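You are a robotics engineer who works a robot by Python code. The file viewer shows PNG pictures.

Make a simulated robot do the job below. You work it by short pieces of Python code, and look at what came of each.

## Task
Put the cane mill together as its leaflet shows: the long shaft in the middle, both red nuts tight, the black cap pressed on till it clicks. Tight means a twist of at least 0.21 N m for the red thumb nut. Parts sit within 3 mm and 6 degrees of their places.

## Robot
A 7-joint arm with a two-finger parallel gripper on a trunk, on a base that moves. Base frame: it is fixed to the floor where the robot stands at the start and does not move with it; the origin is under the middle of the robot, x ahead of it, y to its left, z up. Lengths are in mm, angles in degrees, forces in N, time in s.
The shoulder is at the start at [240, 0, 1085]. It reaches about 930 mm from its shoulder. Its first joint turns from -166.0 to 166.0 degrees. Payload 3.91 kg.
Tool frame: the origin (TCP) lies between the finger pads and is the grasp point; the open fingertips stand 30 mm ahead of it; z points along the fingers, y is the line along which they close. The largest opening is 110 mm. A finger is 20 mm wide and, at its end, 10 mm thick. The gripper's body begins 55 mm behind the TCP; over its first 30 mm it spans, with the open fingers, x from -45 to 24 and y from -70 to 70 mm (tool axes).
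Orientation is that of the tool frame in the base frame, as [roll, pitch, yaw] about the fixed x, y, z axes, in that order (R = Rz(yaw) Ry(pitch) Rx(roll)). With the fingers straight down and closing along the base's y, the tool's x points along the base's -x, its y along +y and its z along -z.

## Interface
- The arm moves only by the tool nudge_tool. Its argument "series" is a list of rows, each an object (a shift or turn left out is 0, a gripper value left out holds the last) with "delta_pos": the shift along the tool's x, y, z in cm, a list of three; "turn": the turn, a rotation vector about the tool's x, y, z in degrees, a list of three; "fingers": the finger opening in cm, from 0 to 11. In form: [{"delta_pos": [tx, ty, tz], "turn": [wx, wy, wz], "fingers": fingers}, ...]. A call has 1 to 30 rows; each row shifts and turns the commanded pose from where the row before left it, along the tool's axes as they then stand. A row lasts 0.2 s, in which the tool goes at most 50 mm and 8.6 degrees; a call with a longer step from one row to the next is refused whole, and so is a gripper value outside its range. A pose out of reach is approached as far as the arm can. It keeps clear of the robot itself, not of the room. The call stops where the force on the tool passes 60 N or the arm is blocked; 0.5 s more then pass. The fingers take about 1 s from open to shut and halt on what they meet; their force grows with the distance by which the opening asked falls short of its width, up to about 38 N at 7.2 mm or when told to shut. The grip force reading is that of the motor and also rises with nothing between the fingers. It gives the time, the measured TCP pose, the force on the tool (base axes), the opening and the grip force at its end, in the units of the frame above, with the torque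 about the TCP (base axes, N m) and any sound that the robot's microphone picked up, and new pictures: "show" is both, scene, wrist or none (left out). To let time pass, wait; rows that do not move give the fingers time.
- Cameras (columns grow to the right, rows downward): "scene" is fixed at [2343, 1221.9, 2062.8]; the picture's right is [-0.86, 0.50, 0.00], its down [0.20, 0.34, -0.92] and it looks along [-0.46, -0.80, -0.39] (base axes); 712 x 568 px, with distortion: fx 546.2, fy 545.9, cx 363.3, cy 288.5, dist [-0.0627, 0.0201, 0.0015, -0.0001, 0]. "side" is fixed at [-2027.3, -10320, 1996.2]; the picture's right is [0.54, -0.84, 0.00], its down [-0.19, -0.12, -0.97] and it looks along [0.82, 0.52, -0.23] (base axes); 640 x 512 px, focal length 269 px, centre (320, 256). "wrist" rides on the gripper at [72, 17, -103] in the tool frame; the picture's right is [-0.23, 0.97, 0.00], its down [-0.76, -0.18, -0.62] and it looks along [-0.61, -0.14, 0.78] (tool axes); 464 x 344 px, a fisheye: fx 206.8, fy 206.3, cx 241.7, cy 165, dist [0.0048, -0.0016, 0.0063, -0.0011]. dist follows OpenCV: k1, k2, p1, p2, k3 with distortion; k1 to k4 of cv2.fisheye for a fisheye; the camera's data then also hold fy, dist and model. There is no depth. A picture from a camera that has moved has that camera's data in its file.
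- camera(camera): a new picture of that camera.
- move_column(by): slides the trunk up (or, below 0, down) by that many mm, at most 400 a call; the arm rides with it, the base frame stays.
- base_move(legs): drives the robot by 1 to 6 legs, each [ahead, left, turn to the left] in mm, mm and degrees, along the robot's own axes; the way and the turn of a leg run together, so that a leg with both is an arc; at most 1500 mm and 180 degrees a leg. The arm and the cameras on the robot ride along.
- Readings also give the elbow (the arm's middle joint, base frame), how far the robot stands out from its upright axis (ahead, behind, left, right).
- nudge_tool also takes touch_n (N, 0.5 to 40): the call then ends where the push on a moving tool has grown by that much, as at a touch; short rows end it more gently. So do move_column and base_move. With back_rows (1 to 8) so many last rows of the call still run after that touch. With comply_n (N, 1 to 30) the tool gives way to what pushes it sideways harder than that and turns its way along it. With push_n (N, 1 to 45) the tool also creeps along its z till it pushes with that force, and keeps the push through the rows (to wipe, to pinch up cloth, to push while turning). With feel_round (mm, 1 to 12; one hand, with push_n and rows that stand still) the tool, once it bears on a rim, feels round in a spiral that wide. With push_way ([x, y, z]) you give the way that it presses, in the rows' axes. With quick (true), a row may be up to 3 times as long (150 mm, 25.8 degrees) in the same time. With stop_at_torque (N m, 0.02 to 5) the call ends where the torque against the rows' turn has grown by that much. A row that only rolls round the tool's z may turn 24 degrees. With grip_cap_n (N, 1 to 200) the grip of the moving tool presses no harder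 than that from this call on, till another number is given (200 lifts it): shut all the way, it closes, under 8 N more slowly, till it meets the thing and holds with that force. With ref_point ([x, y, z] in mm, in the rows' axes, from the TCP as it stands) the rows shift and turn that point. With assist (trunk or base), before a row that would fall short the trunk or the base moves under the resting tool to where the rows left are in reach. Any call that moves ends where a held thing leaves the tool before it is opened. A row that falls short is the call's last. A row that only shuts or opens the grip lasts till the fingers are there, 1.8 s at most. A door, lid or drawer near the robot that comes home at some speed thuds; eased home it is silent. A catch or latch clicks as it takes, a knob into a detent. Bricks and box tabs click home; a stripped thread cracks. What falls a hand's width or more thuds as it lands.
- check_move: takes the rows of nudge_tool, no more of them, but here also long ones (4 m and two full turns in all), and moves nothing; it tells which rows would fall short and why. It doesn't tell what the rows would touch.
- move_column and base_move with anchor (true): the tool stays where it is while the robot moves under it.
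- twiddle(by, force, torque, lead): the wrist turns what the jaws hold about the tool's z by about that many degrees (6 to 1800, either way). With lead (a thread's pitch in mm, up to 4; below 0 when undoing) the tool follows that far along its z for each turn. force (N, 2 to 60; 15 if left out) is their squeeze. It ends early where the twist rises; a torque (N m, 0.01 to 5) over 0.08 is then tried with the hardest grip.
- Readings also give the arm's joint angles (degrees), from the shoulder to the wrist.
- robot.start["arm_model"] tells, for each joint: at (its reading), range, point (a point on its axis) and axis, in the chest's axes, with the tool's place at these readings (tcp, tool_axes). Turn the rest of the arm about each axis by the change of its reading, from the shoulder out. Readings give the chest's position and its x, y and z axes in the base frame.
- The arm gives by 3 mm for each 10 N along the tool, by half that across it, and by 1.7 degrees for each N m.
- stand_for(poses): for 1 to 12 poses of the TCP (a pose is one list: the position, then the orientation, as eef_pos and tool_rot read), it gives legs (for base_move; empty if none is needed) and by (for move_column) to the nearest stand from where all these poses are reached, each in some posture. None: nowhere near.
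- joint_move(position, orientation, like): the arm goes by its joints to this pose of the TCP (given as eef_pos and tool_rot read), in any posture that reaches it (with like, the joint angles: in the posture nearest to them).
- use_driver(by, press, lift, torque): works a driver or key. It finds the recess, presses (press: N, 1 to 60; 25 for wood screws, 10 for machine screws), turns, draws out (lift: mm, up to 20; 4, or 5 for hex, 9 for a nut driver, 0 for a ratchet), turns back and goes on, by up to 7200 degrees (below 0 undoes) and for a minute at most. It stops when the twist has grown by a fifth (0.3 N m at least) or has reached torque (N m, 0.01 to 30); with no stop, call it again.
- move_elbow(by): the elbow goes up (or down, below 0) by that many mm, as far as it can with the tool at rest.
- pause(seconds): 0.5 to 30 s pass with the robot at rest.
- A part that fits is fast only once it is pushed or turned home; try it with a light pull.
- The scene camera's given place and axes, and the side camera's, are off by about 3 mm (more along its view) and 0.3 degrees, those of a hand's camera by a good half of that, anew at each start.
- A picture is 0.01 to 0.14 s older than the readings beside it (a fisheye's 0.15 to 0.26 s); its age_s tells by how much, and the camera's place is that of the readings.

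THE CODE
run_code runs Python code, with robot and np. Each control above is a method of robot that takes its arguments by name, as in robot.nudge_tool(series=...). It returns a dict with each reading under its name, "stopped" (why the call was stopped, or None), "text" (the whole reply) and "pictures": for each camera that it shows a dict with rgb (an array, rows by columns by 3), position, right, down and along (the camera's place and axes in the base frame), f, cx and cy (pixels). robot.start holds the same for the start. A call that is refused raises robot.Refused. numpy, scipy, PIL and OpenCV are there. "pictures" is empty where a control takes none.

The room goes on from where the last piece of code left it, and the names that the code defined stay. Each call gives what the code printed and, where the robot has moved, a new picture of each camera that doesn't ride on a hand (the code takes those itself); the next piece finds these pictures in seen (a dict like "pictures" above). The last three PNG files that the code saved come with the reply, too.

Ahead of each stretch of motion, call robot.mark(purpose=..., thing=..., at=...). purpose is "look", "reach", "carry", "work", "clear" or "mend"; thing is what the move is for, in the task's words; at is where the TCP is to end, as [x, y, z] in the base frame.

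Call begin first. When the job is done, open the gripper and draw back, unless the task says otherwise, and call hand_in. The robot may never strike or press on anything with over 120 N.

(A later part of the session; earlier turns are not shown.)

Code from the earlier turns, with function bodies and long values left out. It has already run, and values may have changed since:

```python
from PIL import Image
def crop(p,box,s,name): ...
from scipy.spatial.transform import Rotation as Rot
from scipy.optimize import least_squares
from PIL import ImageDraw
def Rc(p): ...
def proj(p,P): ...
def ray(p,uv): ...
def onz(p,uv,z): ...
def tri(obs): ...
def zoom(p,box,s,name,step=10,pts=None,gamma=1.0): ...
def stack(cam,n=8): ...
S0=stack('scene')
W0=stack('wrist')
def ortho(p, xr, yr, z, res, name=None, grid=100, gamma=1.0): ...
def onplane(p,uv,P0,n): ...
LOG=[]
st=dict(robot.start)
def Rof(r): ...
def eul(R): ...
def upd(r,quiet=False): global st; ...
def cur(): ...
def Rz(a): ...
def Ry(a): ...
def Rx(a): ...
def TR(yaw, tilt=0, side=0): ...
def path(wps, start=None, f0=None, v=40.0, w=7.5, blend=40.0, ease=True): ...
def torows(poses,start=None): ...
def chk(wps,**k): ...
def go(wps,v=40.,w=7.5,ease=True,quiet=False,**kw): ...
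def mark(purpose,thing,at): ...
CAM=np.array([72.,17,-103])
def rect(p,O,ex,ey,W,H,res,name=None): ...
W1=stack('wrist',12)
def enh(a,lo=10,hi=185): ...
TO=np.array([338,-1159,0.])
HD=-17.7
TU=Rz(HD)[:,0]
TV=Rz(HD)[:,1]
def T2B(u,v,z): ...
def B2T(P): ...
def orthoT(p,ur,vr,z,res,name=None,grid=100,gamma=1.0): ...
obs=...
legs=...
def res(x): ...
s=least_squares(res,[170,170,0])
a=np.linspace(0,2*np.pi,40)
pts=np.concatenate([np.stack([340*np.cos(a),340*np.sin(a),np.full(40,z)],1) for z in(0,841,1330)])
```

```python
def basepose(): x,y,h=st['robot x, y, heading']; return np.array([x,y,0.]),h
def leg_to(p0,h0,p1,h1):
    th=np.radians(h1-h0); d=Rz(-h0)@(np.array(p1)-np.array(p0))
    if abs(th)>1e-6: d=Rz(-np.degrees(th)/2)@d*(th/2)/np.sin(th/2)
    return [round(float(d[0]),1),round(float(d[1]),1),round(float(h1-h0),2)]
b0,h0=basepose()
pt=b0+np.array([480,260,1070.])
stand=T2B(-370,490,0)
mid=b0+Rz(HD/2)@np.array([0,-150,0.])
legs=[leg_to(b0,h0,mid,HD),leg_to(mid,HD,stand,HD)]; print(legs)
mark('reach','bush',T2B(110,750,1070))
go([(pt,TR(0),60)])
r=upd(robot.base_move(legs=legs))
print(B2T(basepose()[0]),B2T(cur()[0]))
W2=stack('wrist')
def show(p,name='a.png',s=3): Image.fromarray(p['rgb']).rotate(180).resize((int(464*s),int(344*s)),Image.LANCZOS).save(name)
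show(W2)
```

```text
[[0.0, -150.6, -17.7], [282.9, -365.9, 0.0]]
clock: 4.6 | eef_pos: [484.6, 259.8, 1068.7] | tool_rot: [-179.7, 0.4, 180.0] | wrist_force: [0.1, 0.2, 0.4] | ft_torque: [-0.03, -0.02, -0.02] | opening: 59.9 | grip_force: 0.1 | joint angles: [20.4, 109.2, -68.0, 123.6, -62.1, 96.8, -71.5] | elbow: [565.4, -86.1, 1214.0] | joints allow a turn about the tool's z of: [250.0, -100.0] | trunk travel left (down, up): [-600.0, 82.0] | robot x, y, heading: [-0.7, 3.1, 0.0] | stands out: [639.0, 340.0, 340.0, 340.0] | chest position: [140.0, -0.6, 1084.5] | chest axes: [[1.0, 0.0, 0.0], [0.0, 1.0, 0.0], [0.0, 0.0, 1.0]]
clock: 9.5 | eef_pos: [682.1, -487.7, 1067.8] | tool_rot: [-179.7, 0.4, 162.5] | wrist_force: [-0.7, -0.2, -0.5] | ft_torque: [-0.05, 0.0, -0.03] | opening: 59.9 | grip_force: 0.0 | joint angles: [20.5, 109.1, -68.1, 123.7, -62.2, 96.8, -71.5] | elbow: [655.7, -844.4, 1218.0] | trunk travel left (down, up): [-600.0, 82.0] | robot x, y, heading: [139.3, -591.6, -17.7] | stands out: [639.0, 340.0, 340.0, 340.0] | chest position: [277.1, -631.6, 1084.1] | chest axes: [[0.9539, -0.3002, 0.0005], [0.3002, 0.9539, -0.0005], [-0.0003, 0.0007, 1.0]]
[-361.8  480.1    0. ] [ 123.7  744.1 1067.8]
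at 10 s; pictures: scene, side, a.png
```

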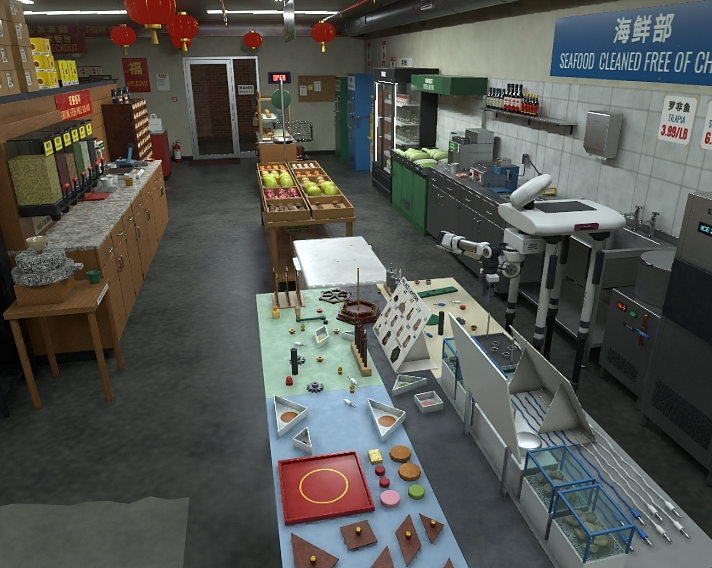

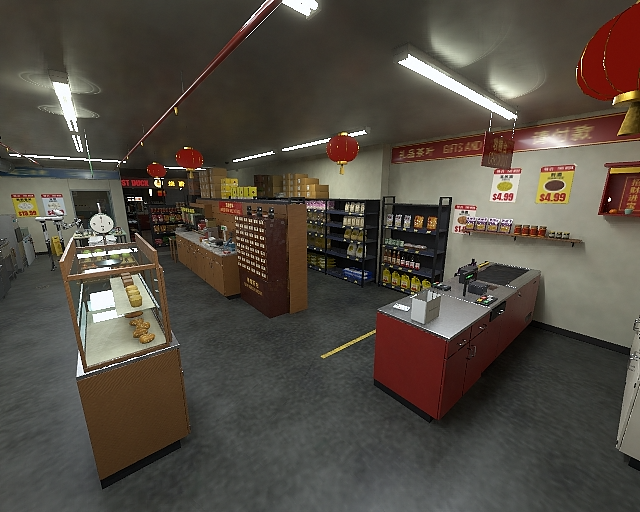

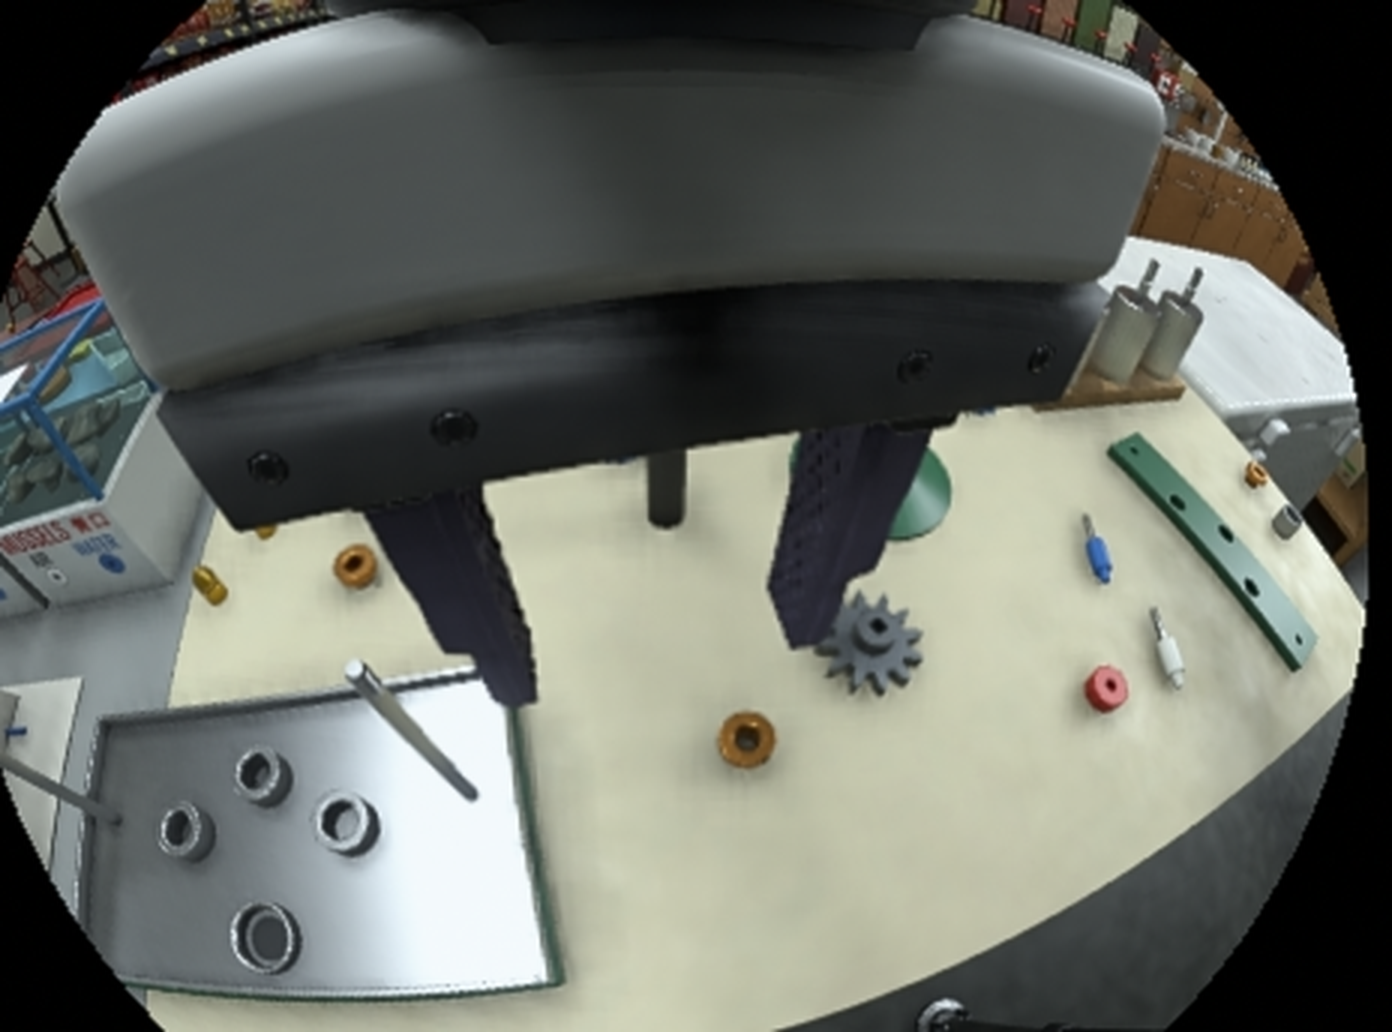

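```python
def top(p,c,half,res=None,name=None,grid=10,gamma=1.0,circ=None,size=600):
    # c in table axes (u,v,z); up=+u, right=-v
    res=res or 2*half/size
    im=orthoT(p,(c[0]-half,c[0]+half),(c[1]-half,c[1]+half),c[2],res,None,grid,gamma)
    if circ:
        d=ImageDraw.Draw(im)
        for (u,v,r) in circ:
            X=(c[1]+half-v)/res; Y=(c[0]+half-u)/res
            for a in np.arange(0,360,6):
                x=X+r/res*np.cos(np.radians(a)); y=Y+r/res*np.sin(np.radians(a)); d.ellipse([x-1,y-1,x+1,y+1],fill=(0,255,255))
    if name: im.save(name)
    return im
def mosaic(ims,name,cols=2):
    w=max(i.width for i in ims); h=max(i.height for i in ims); rows=(len(ims)+cols-1)//cols
    M=Image.new('RGB',(w*cols,h*rows))
    for k,i in enumerate(ims): M.paste(i,((k%cols)*w,(k//cols)*h))
    M.save(name)
top(W2,(125,942,881),80,name='a.png',size=1000)
mosaic([top(W2,(155,682,858),25),top(W2,(190,595,862),45),top(W2,(105,437,856),25),top(W2,(319,903,858),25)],'b.png')
zoom(W2,(40,70,110,260),6,'c.png',step=10).rotate(180).save('c.png')
```

```text
at 10 s; pictures: a.png, b.png, c.png
```

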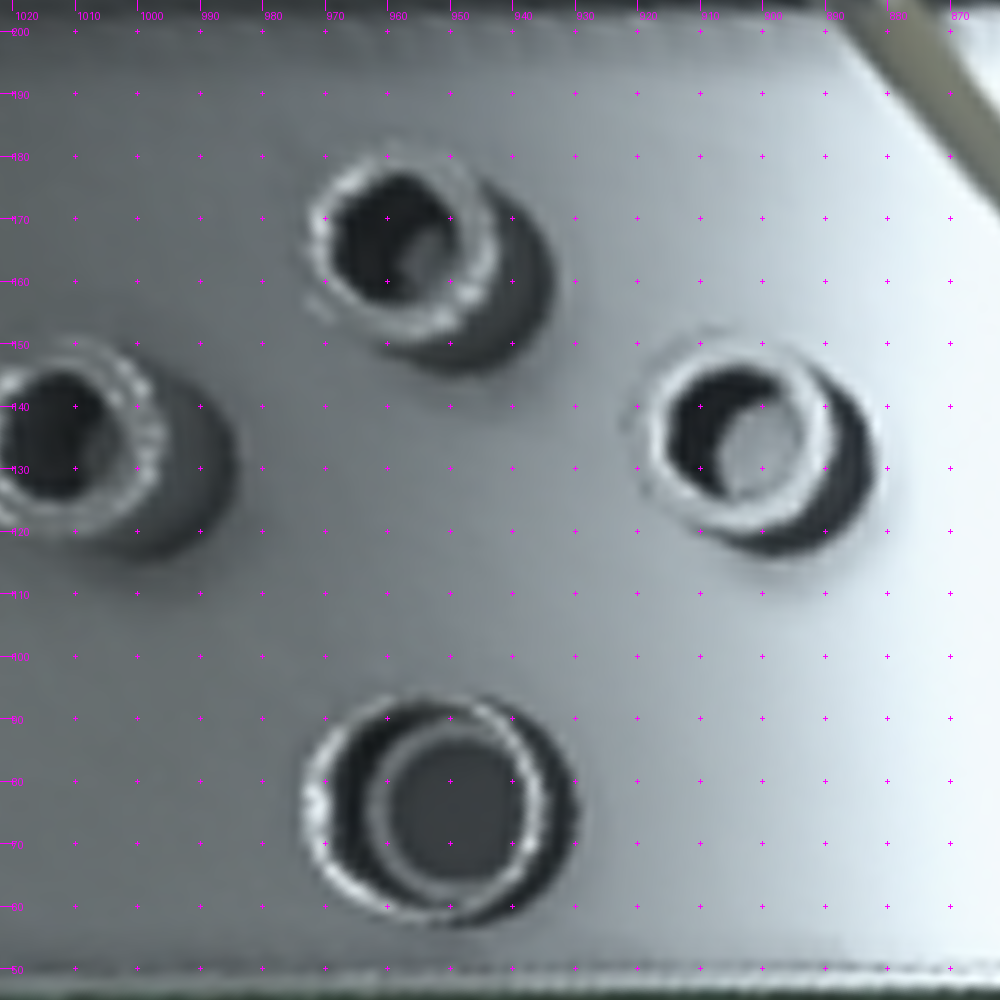

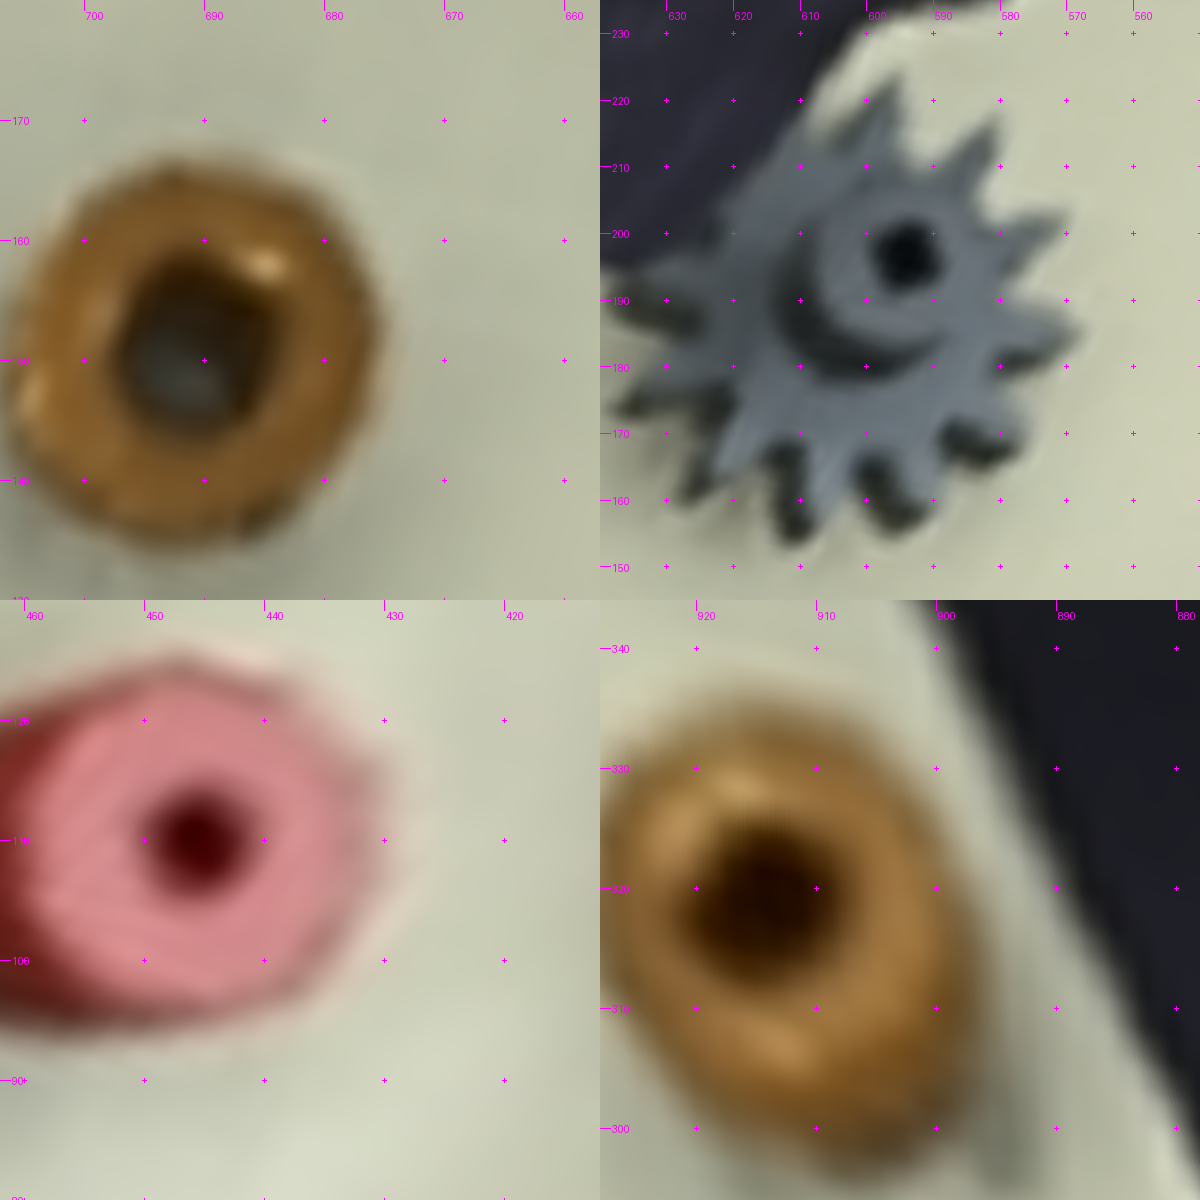

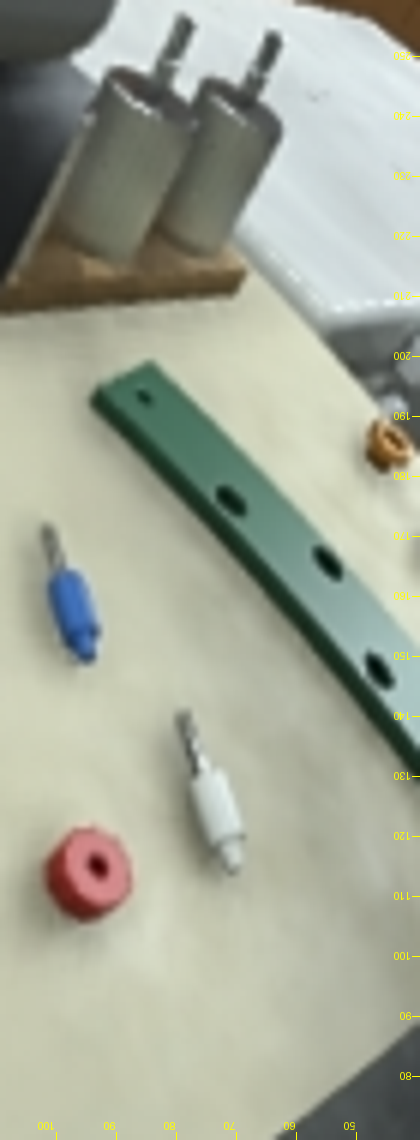

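```python
np.set_printoptions(precision=3,suppress=True,linewidth=160)
for W,s in [(W0,robot.start),(W1,LOG[0]),(W2,LOG[2])]:
    R=Rof(s['tool_rot']); print(R.T@(W['position']-np.array(s['eef_pos'])),(Rc(W)@R).ravel())
np.set_printoptions(precision=1,suppress=True,linewidth=160)
print(robot.camera(camera='wrist')['text'])
p,R=cur()
pts=[p+R@np.array([x,y,z]) for x in(-10,10) for y in(-40,-30,30,40) for z in(30,0,-30)]
zoom(W2,(150,90,350,210),6,'a.png',pts=pts,gamma=0.6)
print(st.keys())
```

```text
[  72.014   17.875 -104.474] [-0.226  0.974 -0.001 -0.76  -0.177 -0.625 -0.609 -0.141  0.78 ]
[  71.971   16.938 -102.816] [-0.226  0.974 -0.001 -0.76  -0.177 -0.626 -0.609 -0.141  0.78 ]
[  73.567   15.251 -103.497] [-0.227  0.974 -0.    -0.762 -0.178 -0.623 -0.607 -0.141  0.782]
taken
dict_keys(['stopped', 'text', 'clock', 'eef_pos', 'tool_rot', 'wrist_force', 'ft_torque', 'opening', 'grip_force', 'joint angles', 'elbow', 'trunk travel left (down, up)', 'robot x, y, heading', 'stands out', 'chest position', 'chest axes', 'pictures', 'arm_model', "joints allow a turn about the tool's z of"])
at 10 s; pictures: a.png
```

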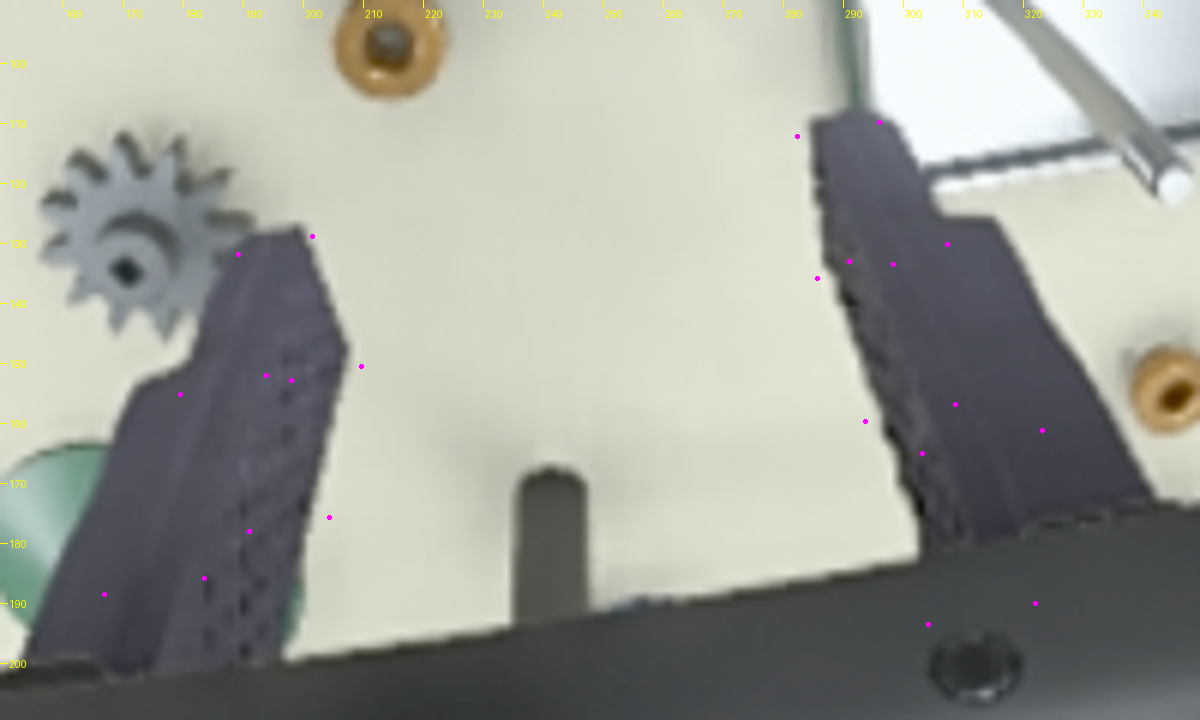

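```python
ims=[zoom(W1,(150,120,200,170),12,'t.png',step=5,gamma=0.6),zoom(W1,(300,92,350,142),12,'t.png',step=5,gamma=0.6),zoom(W2,(175,115,225,165),12,'t.png',step=5,gamma=0.6),zoom(W2,(270,100,320,150),12,'t.png',step=5,gamma=0.6)]
mosaic(ims,'a.png')
```

```text
at 10 s; pictures: t.png, a.png
```

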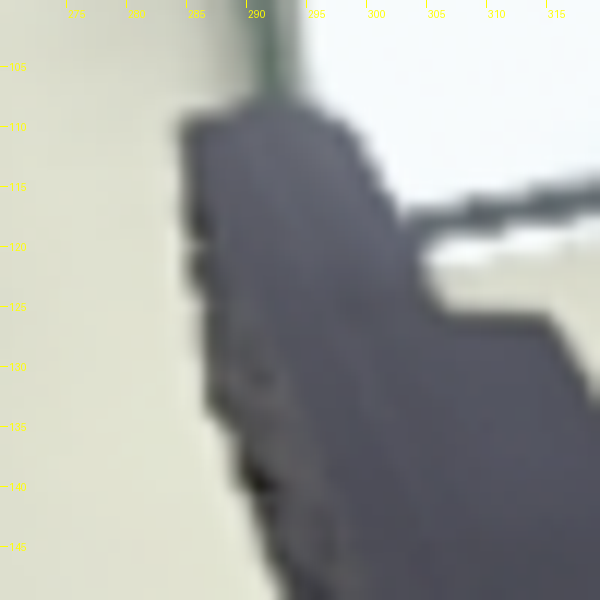

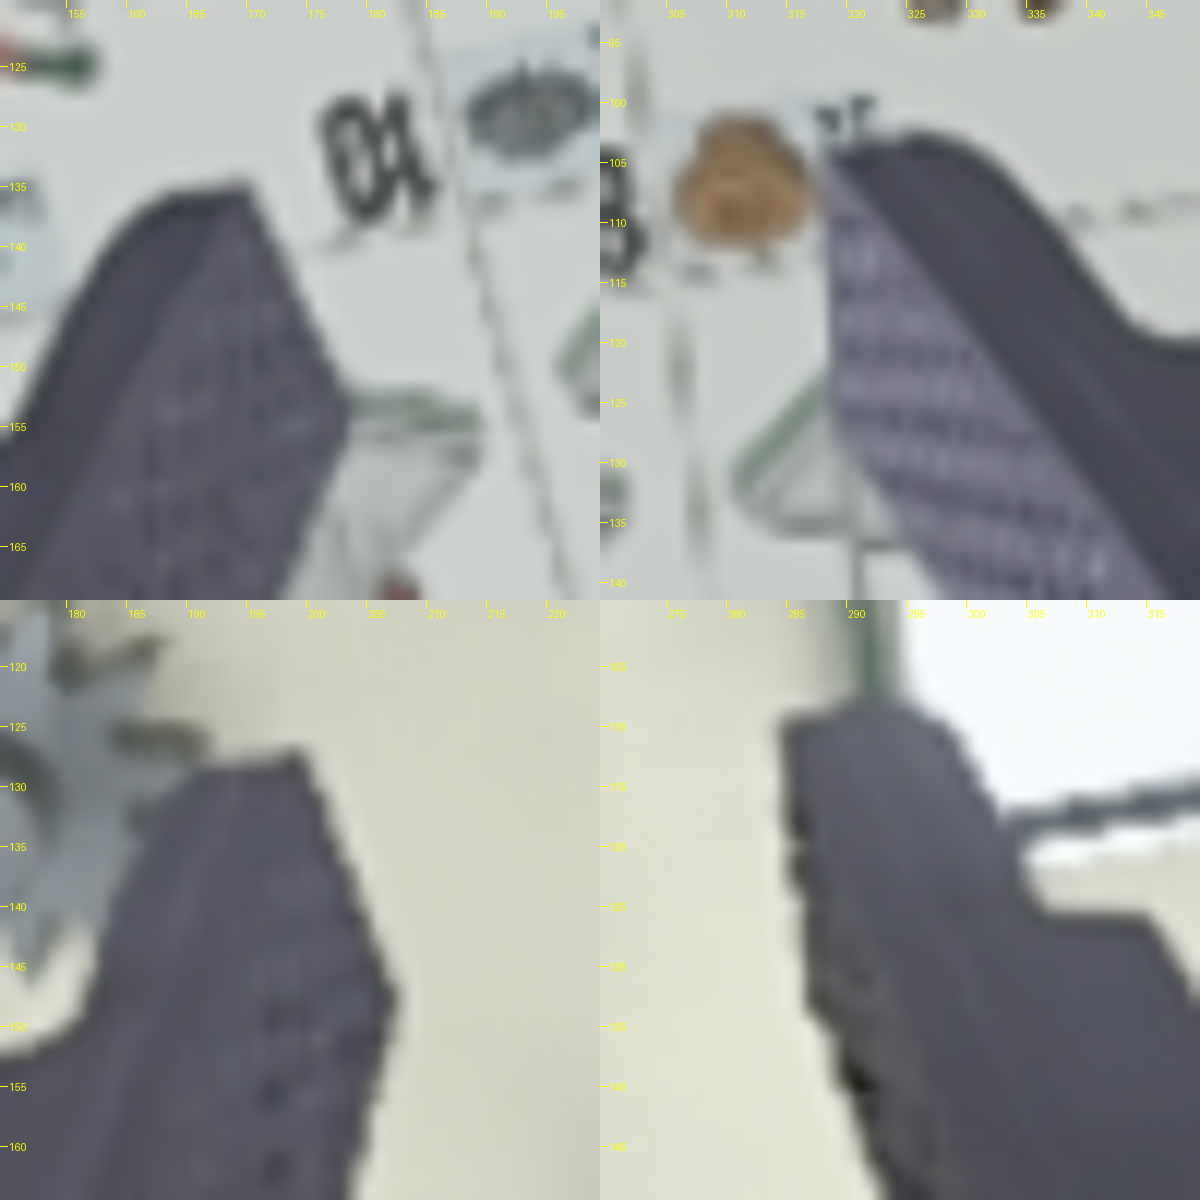

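```python
RCn=np.mean([Rc(W)@Rof(s['tool_rot']) for W,s in [(W0,robot.start),(W1,LOG[0]),(W2,LOG[2])]],0); RCn=Rot.from_matrix(RCn).as_matrix()
def camtool(c,Rm): 
    p=dict(W2); p['position']=np.array(c,float); p['right'],p['down'],p['along']=Rm; return p
fo=[((10,-55),(170.2,134.6)),((-10,-55),(178.8,153.3)),((10,55),(318.1,104.0)),((-10,55),(318.8,128.2)),((10,-30),(199.8,126.7)),((-10,-30),(207.8,147.2)),((10,30),(284.5,109.3)),((-10,30),(286.7,133.3))]
def res(x):
    p=camtool(CAM+x[:3],RCn@Rot.from_rotvec(x[3:6],degrees=True).as_matrix())
    o=[(proj(p,[a[0]/10*x[6],a[1]+np.sign(a[1])*x[7],30+x[8]])[0]-uv)/0.3 for a,uv in fo]
    return np.concatenate(o+[x[:3]/2,x[3:6]/0.18,[(x[6]-10)/1,x[7]/0.5,x[8]/0.5]])
s=least_squares(res,[0]*6+[10,0,0]); print(np.round(s.x,2),np.round(res(s.x)[:16]*.3,2))
```

```text
[-0.9 -2.1  0.8 -0.2  0.   0.3  9.6  0.7 -0.1] [-0.3 -0.6  0.4  0.5 -0.   0.3  0.1 -0.7  0.1 -0.   0.1  0.6 -0.5  0.4  0.3 -0.4]
at 10 s; pictures: none, as the robot has not moved
```

```python
MX=s.x.copy()
CAMC=CAM+MX[:3]; RCC=RCn@Rot.from_rotvec(MX[3:6],degrees=True).as_matrix()
def fixcam(W,s=None):
    s=s or st
    Rcam=Rot.from_matrix(Rc(W)).as_matrix(); R1_=RCn.T@Rcam; R1_=R1_.T   # tool rot from camera
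    R=Rot.from_matrix(np.array([R1_,Rof(s['tool_rot'])])).mean().as_matrix()
    t=(W['position']-R1_@CAM+np.array(s['eef_pos']))/2
    q=dict(W); q['raw']=(W['position'].copy(),Rc(W)); q['tcp']=t; q['R']=R; q['tcp_cam']=W['position']-R1_@CAM; q['tcp_eef']=np.array(s['eef_pos'])
    q['position']=t+R@CAMC; q['right'],q['down'],q['along']=RCC@R.T; q['opening']=s['opening']; return q
F0=fixcam(W0,robot.start); F1=fixcam(W1,LOG[0]); F2=fixcam(W2,LOG[2])
PICS=[]
def snap(n=6):
    q=fixcam(stack('wrist',n)); PICS.append(q); return q
from scipy.ndimage import map_coordinates, gaussian_filter1d
def sample(p,P,ch=None):
    uv=proj(p,P.reshape(-1,3)); a=p['rgb'].astype(float)
    g=a.mean(2) if ch is None else a@np.array(ch,float)
    return map_coordinates(g,[uv[:,1],uv[:,0]],order=3,mode='nearest').reshape(P.shape[:-1])
def fitcirc(p,c,r,pol,ch=None,arc=(0,360),win=2.5,fixr=False,it=3,verbose=True):
    # c table axes; pol +1: brighter outward; angles from +u towards +v
    c=np.array(c,float); an=np.radians(np.arange(arc[0],arc[1],5.))
    for k in range(it):
        w=win if k==0 else min(win,1.8)
        rs=r+np.arange(-w,w+.01,0.1)
        U=c[0]+np.cos(an)[:,None]*rs; V=c[1]+np.sin(an)[:,None]*rs
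        P=TO+U[...,None]*TU+V[...,None]*TV+np.array([0,0,c[2]])
        g=gaussian_filter1d(sample(p,P,ch),3,axis=1,order=1,mode='nearest'); g=g*pol if pol else np.abs(g)
        j=g.argmax(1); wt=np.clip(g.max(1),0,None); wt=np.clip(wt/max(np.percentile(wt,60),1e-6),0,1)*((j>0)&(j<len(rs)-1))
        pu=U[np.arange(len(an)),j]; pv=V[np.arange(len(an)),j]
        f=lambda x: wt*(np.hypot(pu-x[0],pv-x[1])-(r if fixr else x[2]))
        so=least_squares(f,[c[0],c[1],r],loss='soft_l1',f_scale=0.25); c[:2]=so.x[:2]
        if not fixr: r=so.x[2]
    if verbose: print('circle',np.round(c,2),'r %.2f'%r,'rms %.2f'%np.sqrt(np.mean(f(so.x)**2)),'n',int((wt>0.3).sum()))
    return c,r
BR=[-1,0,1.]  # blue minus red: low on brass
cA,rA=fitcirc(F2,(151,690,858),15,1,[0,0,1])
fitcirc(F2,(151,690,858),7,1)
RW=TR(HD)
mark('reach','bush',T2B(cA[0],cA[1],882))
go([(T2B(cA[0],cA[1],918),RW,50)])
F3=snap(); print(B2T(F3['tcp_eef']),B2T(F3['tcp_cam']))
c3,r3=fitcirc(F3,cA,15,1,[0,0,1],win=4)
show(F3); top(F3,c3,25,name='b.png',circ=[(c3[0],c3[1],r3)],size=800);
```

```text
circle [152.5 689.8 858. ] r 15.98 rms 0.49 n 72
circle [153.3 689.1 858. ] r 7.31 rms 0.37 n 72
clock: 11.2 | eef_pos: [694.6, -550.8, 917.1] | tool_rot: [-179.8, -0.2, 162.5] | wrist_force: [-0.4, 0.7, -0.1] | ft_torque: [-0.02, -0.02, 0.03] | opening: 49.8 | grip_force: 0.1 | joint angles: [31.0, 97.3, -86.4, 134.5, -82.1, 87.6, -76.5] | elbow: [633.6, -907.1, 1134.9] | joints allow a turn about the tool's z of: [250.0, -90.0] | trunk travel left (down, up): [-600.0, 82.0] | robot x, y, heading: [139.4, -592.0, -17.7] | stands out: [627.0, 340.0, 340.0, 340.0] | chest position: [275.8, -632.9, 1086.1] | chest axes: [[0.9539, -0.3003, 0.0], [0.3003, 0.9539, 0.0], [0.0, 0.0, 1.0]]
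[154.8 687.8 917.1] [152.5 686.5 917.9]
circle [151.3 690.2 858. ] r 13.31 rms 0.56 n 59
at 11 s; pictures: scene, side, a.png, b.png
```

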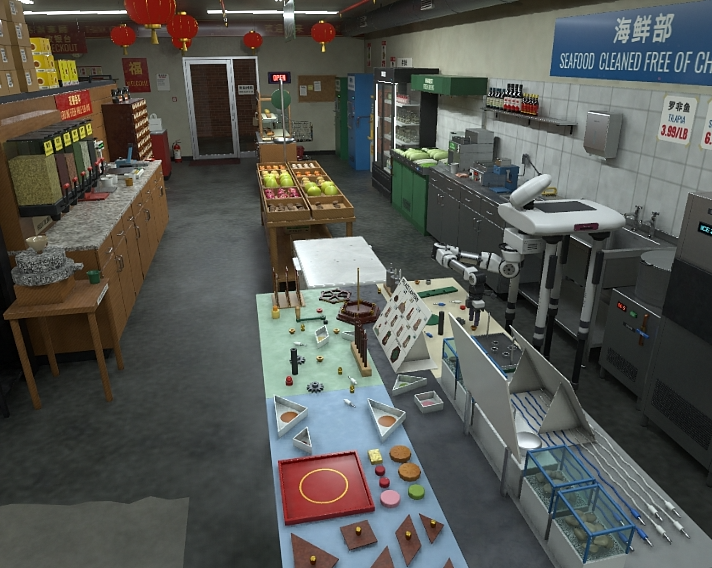

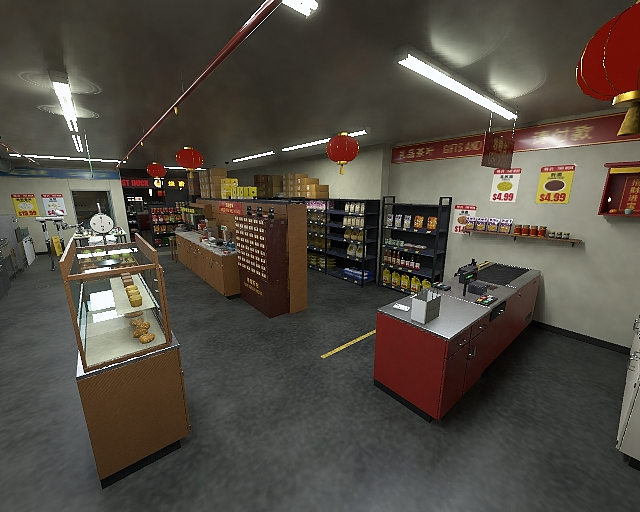

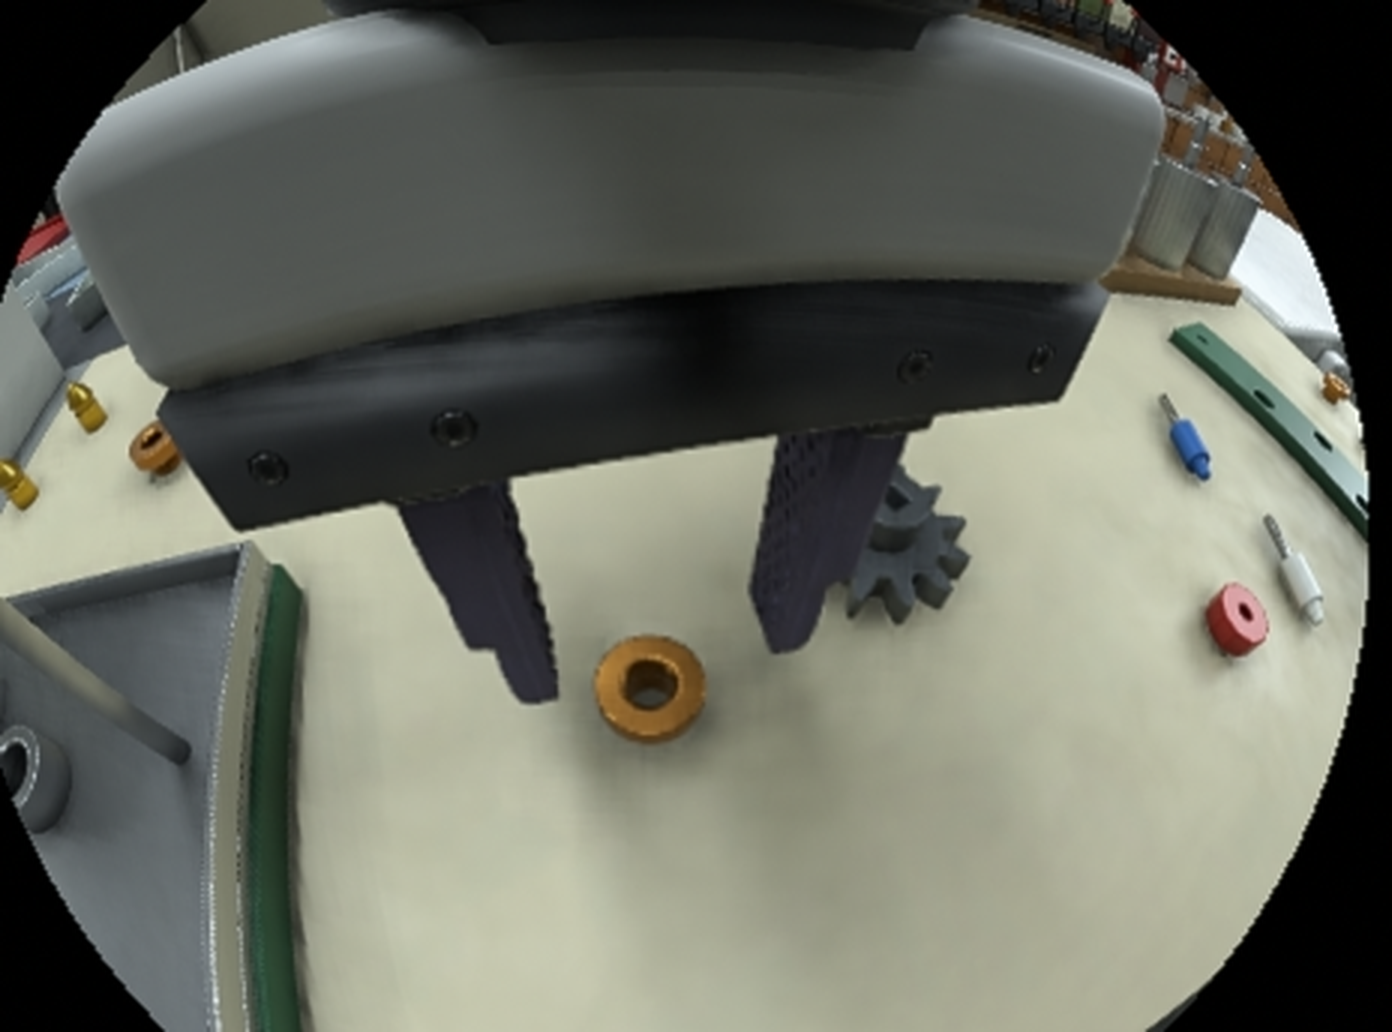

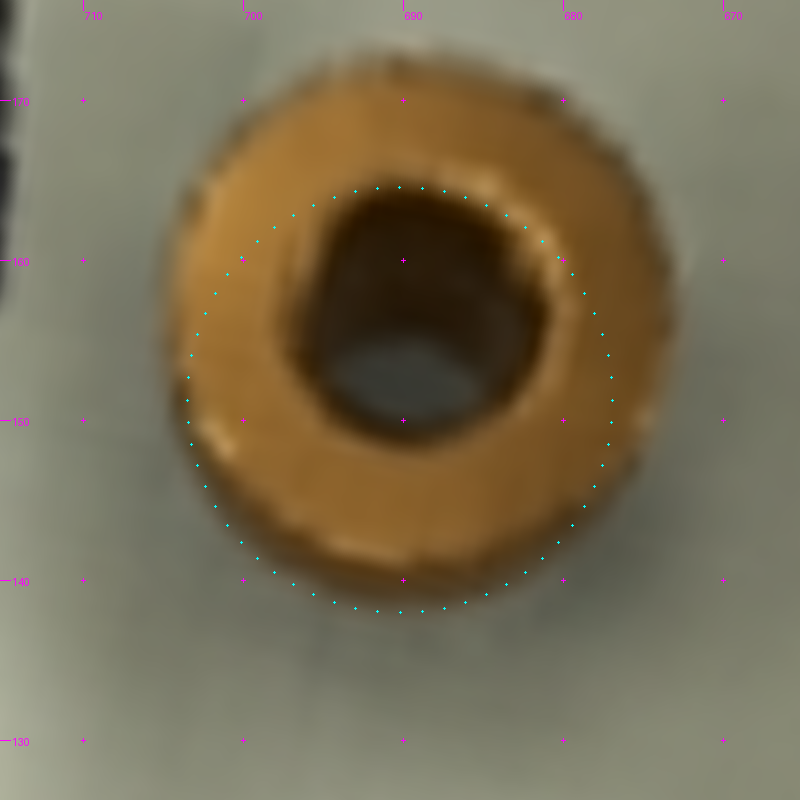

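```python
FE={}  # feature -> list of (picture, uv)
def addf(name,p,c): FE.setdefault(name,[]); FE[name]=[o for o in FE[name] if o[0] is not p]+[(p,proj(p,T2B(*c))[0])]
c3,r3=fitcirc(F3,(156.5,689,858),8,1); addf('bushA',F3,c3)
fitcirc(F3,(156.5,689,858),16,1,[0,0,1],arc=(-100,100))
addf('bushA',F2,(153.3,689.1,858))
ims=[]
for nm,c,h in [('nut',(110,445,856),25),('bushB',(320,913,858),25),('gear',(197,594,862),25),('seatR',(136,902,881),25)]:
    for p in (F2,F3): ims.append(top(p,c,h,size=350))
mosaic(ims,'a.png',4)
```

```text
circle [156.4 689.2 858. ] r 8.16 rms 0.31 n 72
circle [156.8 689.2 858. ] r 16.18 rms 0.16 n 40
at 11 s; pictures: a.png
```

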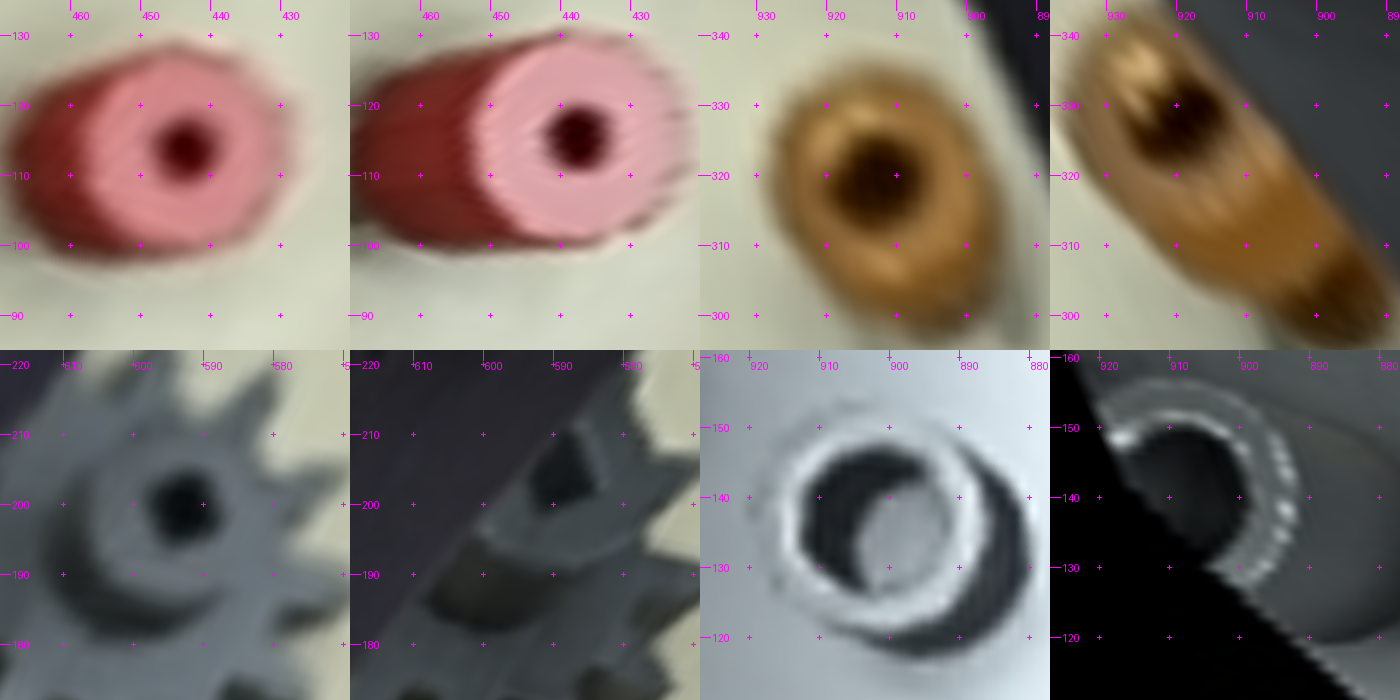

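```python
addf('nut',F2,(113.7,443.5,856)); addf('nut',F3,(115.3,437.3,856))
addf('bushB',F2,(319.4,912.7,858)); addf('bushB',F3,(329,920.5,858))
addf('gear',F2,(199.2,592.5,862)); addf('gear',F3,(205,588,862))
addf('seatR',F2,(136.5,902,881)); addf('seatR',F3,(140,909,881))
def shifted(p,d):
    q=dict(p); dR=Rot.from_rotvec(d[3:6],degrees=True).as_matrix()
    q['position']=p['tcp']+d[:3]+dR@(p['position']-p['tcp']); q['right'],q['down'],q['along']=Rc(p)@dR.T; q['tcp']=p['tcp']+d[:3]; q['R']=dR@p['R']; return q
def bundle(FE,sp=0.7,sr=0.12,spx=0.25,cons=None,verbose=True):
    names=[k for k in FE if len(FE[k])>=2]; pics=[]
    for k in names:
        for p,uv in FE[k]:
            if not any(p is q for q in pics): pics.append(p)
    idx=lambda p:[i for i,q in enumerate(pics) if q is p][0]
    X0=np.array([tri(FE[k])[0] for k in names]); n=len(names)
    def res(x):
        X=x[:3*n].reshape(n,3); D=x[3*n:].reshape(-1,6); qs=[shifted(p,d) for p,d in zip(pics,D)]
        o=[(proj(qs[idx(p)],X[i])[0]-uv)/spx for i,k in enumerate(names) for p,uv in FE[k]]
        o+=[D[:,:3].ravel()/sp,D[:,3:].ravel()/sr]
        if cons: o.append(np.array(cons(dict(zip(names,B2T(X))))))
        return np.concatenate(o)
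    s=least_squares(res,np.concatenate([X0.ravel(),np.zeros(6*len(pics))]),loss='soft_l1',f_scale=2)
    C=np.sqrt(np.diag(np.linalg.pinv(s.jac.T@s.jac))); X=s.x[:3*n].reshape(n,3); D=s.x[3*n:].reshape(-1,6)
    if verbose:
        for i,k in enumerate(names): print(k,np.round(B2T(X[i]),1),'sd',np.round(C[3*i:3*i+3],1),[np.round(proj(shifted(p,D[idx(p)]),X[i])[0]-uv,1).tolist() for p,uv in FE[k]])
        for p,d in zip(pics,D): print('pic',B2T(p['tcp']),'shift',np.round([d[:3]@TU,d[:3]@TV,d[2]],1),np.round(d[3:],2).tolist())
    return dict(zip(names,B2T(X))),[(p,shifted(p,d)) for p,d in zip(pics,D)]
X,PP=bundle(FE,cons=lambda X:[(X['bushA'][2]-X['bushB'][2])/0.2])
```

```text
bushA [151.  690.5 868. ] sd [0.9 0.9 2.1] [[0.0, 0.0], [-0.0, -0.0]]
nut [113.4 448.9 862.6] sd [1.  3.7 2.8] [[0.0, 0.1], [-0.0, -0.0]]
bushB [312.2 907.1 868. ] sd [2.7 1.2 2.1] [[0.0, -0.0], [-0.0, 0.0]]
gear [193.7 598.6 875.4] sd [1.3 2.2 2.7] [[-0.1, -0.0], [0.1, 0.0]]
seatR [135.6 897.6 888.7] sd [1.1 1.3 1.7] [[-0.0, 0.2], [0.0, -0.1]]
pic [153.7 687.1 917.5] shift [-0.7  0.5 -0.3] [-0.0, 0.01, 0.06]
pic [ 122.8  743.3 1068. ] shift [ 0.7 -0.5  0.3] [-0.06, -0.05, -0.05]
at 11 s; pictures: none, as the robot has not moved
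```

```python
for k,o in obs.items():
    oo=[(F0 if p is W0 else F1,uv) for p,uv in o if p is not S0]
    if len(oo)==2:
        X_,e=tri(oo); print(k,B2T(X_),e)
FE2={k:list(v) for k,v in FE.items()}
FE2['seatR']+=[(F0,(119.8,170.5)),(F1,(46.7,119.2))]
FE2['bushA']+=[(F0,(76.6,165.8)),(F1,(21.3,135))]
FE2['bushB']+=[(F1,(99.3,132.3))]
FE2['drain']=[(F0,(130.7,155)),(F1,(39,99.3)),(F2,proj(W2,T2B(75.5,954,881))[0])]
FE2['seatM']=[(F1,(68,116.6)),(F2,proj(W2,T2B(166.5,958,881))[0])]
FE2['seatL']=[(F1,(71.6,103.8)),(F2,proj(W2,T2B(135.3,1011.5,881))[0])]
FE2['rodR']=[(F0,(85.5,201.5)),(F1,(32.8,177)),(F2,(344.6,120))]
X,PP=bundle(FE2,spx=0.4)
```

```text
seatR [136.4 894.7 886.2] [array([-0. ,  0.4]), array([-0.2, -0.4])]
drain [ 81.2 944.7 878.6] [array([-0. ,  0.2]), array([-0.1, -0.2])]
rodR [ 147.6  832.8 1010.2] [array([0. , 0.3]), array([-0.2, -0.2])]
rolL [ 410.2  286.4 1035.3] [array([0. , 0.2]), array([-0.1, -0.2])]
rolM [ 419.3  181.1 1002.3] [array([0. , 0.2]), array([-0.1, -0.2])]
bushA [154.7 687.  863.1] [array([-0. ,  0.1]), array([-0.1, -0.1])]
spacer [325.5 693.1 962.7] [array([0.1, 0.5]), array([-0.3, -0.4])]
bushA [152.3 690.1 865.1] sd [0.8 0.9 1.6] [[-0.0, 0.0], [0.1, 0.1], [-0.1, -0.1], [-0.1, -0.0]]
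nut [113.4 449.4 863. ] sd [1.1 4.7 3.6] [[0.0, 0.1], [-0.0, -0.0]]
bushB [313.3 908.  866.8] sd [1.4 0.9 1.1] [[0.1, 0.0], [-0.1, -0.1], [0.0, 0.2]]
gear [193.8 598.5 875.4] sd [1.7 3.1 3.7] [[-0.2, -0.0], [0.1, 0.0]]
seatR [135.5 897.4 888.6] sd [0.7 0.8 0.9] [[-0.2, 0.0], [0.1, -0.2], [0.2, 0.6], [0.2, 0.0]]
drain [ 77.9 949.2 882.5] sd [0.8 0.9 1. ] [[0.4, -0.1], [-0.4, 0.0], [-0.0, 0.2]]
seatM [165.1 949.7 888.3] sd [1.  1.  1.1] [[0.1, 0.1], [-0.0, -0.1]]
seatL [ 134.7 1001.4  888.1] sd [0.9 1.1 1. ] [[0.0, 0.0], [-0.0, -0.0]]
rodR [ 146.6  832.8 1010.3] sd [0.9 0.7 1. ] [[-0.3, -0.1], [-0.1, -0.3], [0.1, 0.1]]
pic [153.7 687.1 917.5] shift [-0.7  0.4 -0.4] [-0.01, 0.04, 0.08]
pic [ 122.8  743.3 1068. ] shift [ 0.8 -0.3  0.3] [-0.08, -0.04, -0.04]
pic [-168.7 1230.6 1190.9] shift [0.1 0.2 0.1] [0.02, -0.05, 0.02]
pic [  31.3 1335.  1085.7] shift [-0.2 -0.2  0.1] [-0.02, 0.0, -0.07]
at 11 s; pictures: none, as the robot has not moved
```

```python
def TD(du,dv,dz): return du*TU+dv*TV+np.array([0,0,dz])
def rel(d,f=None,v=20.,quiet=False,ease=True,**kw):
    p,R=cur(); return go([(p+TD(*d),R,f)],v=v,quiet=quiet,ease=ease,**kw)
def grip(f,quiet=False,**kw): return upd(robot.nudge_tool(series=[{'fingers':f/10}],**kw),quiet)
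def brief(r=None):
    print('t %.1f'%st['clock'],'T',B2T(st['eef_pos']),'rot',st['tool_rot'],'F',np.round([np.dot(st['wrist_force'],TU),np.dot(st['wrist_force'],TV),st['wrist_force'][2]],1),'M',st['ft_torque'],'open',st['opening'],'grip',st['grip_force'],'stop',st['stopped'],'q',st['joint angles'],'elbow',B2T(st['elbow']))
cA,_=fitcirc(F3,(153,690,866),15.4,1,[0,0,1],arc=(-100,100))
d=cA+[0,0,23.5]-B2T(F3['tcp']); print(d)
rel(d,v=12,quiet=True); brief()
grip(20,quiet=True); brief()
F4=snap(); print(B2T(F4['tcp_eef']),B2T(F4['tcp_cam']))
show(F4); top(F4,(153,690,866),25,name='b.png',size=800);
```

```text
circle [153.2 689.9 866. ] r 15.38 rms 0.15 n 40
[ -0.5   2.7 -28. ]
t 12.4 T [152.8 692.8 889.1] rot [-179.8, -0.1, 162.5] F [0.3 0.3 0.1] M [0.0, -0.02, -0.03] open 49.8 grip 0.1 stop None q [29.7, 95.7, -90.7, 134.5, -86.3, 85.7, -75.4] elbow [ 207.6  337.  1121.8]
t 13.2 T [152.9 692.2 889.1] rot [179.7, 0.1, 162.5] F [ 0.6 -0.   0. ] M [-0.01, -0.02, 0.0] open 27.2 grip 26.8 stop None q [30.1, 95.5, -90.6, 134.8, -86.6, 85.4, -75.5] elbow [ 207.1  333.  1119.3]
[152.9 692.2 889.1] [151.1 691.9 890.4]
at 13 s; pictures: scene, side, a.png, b.png
```

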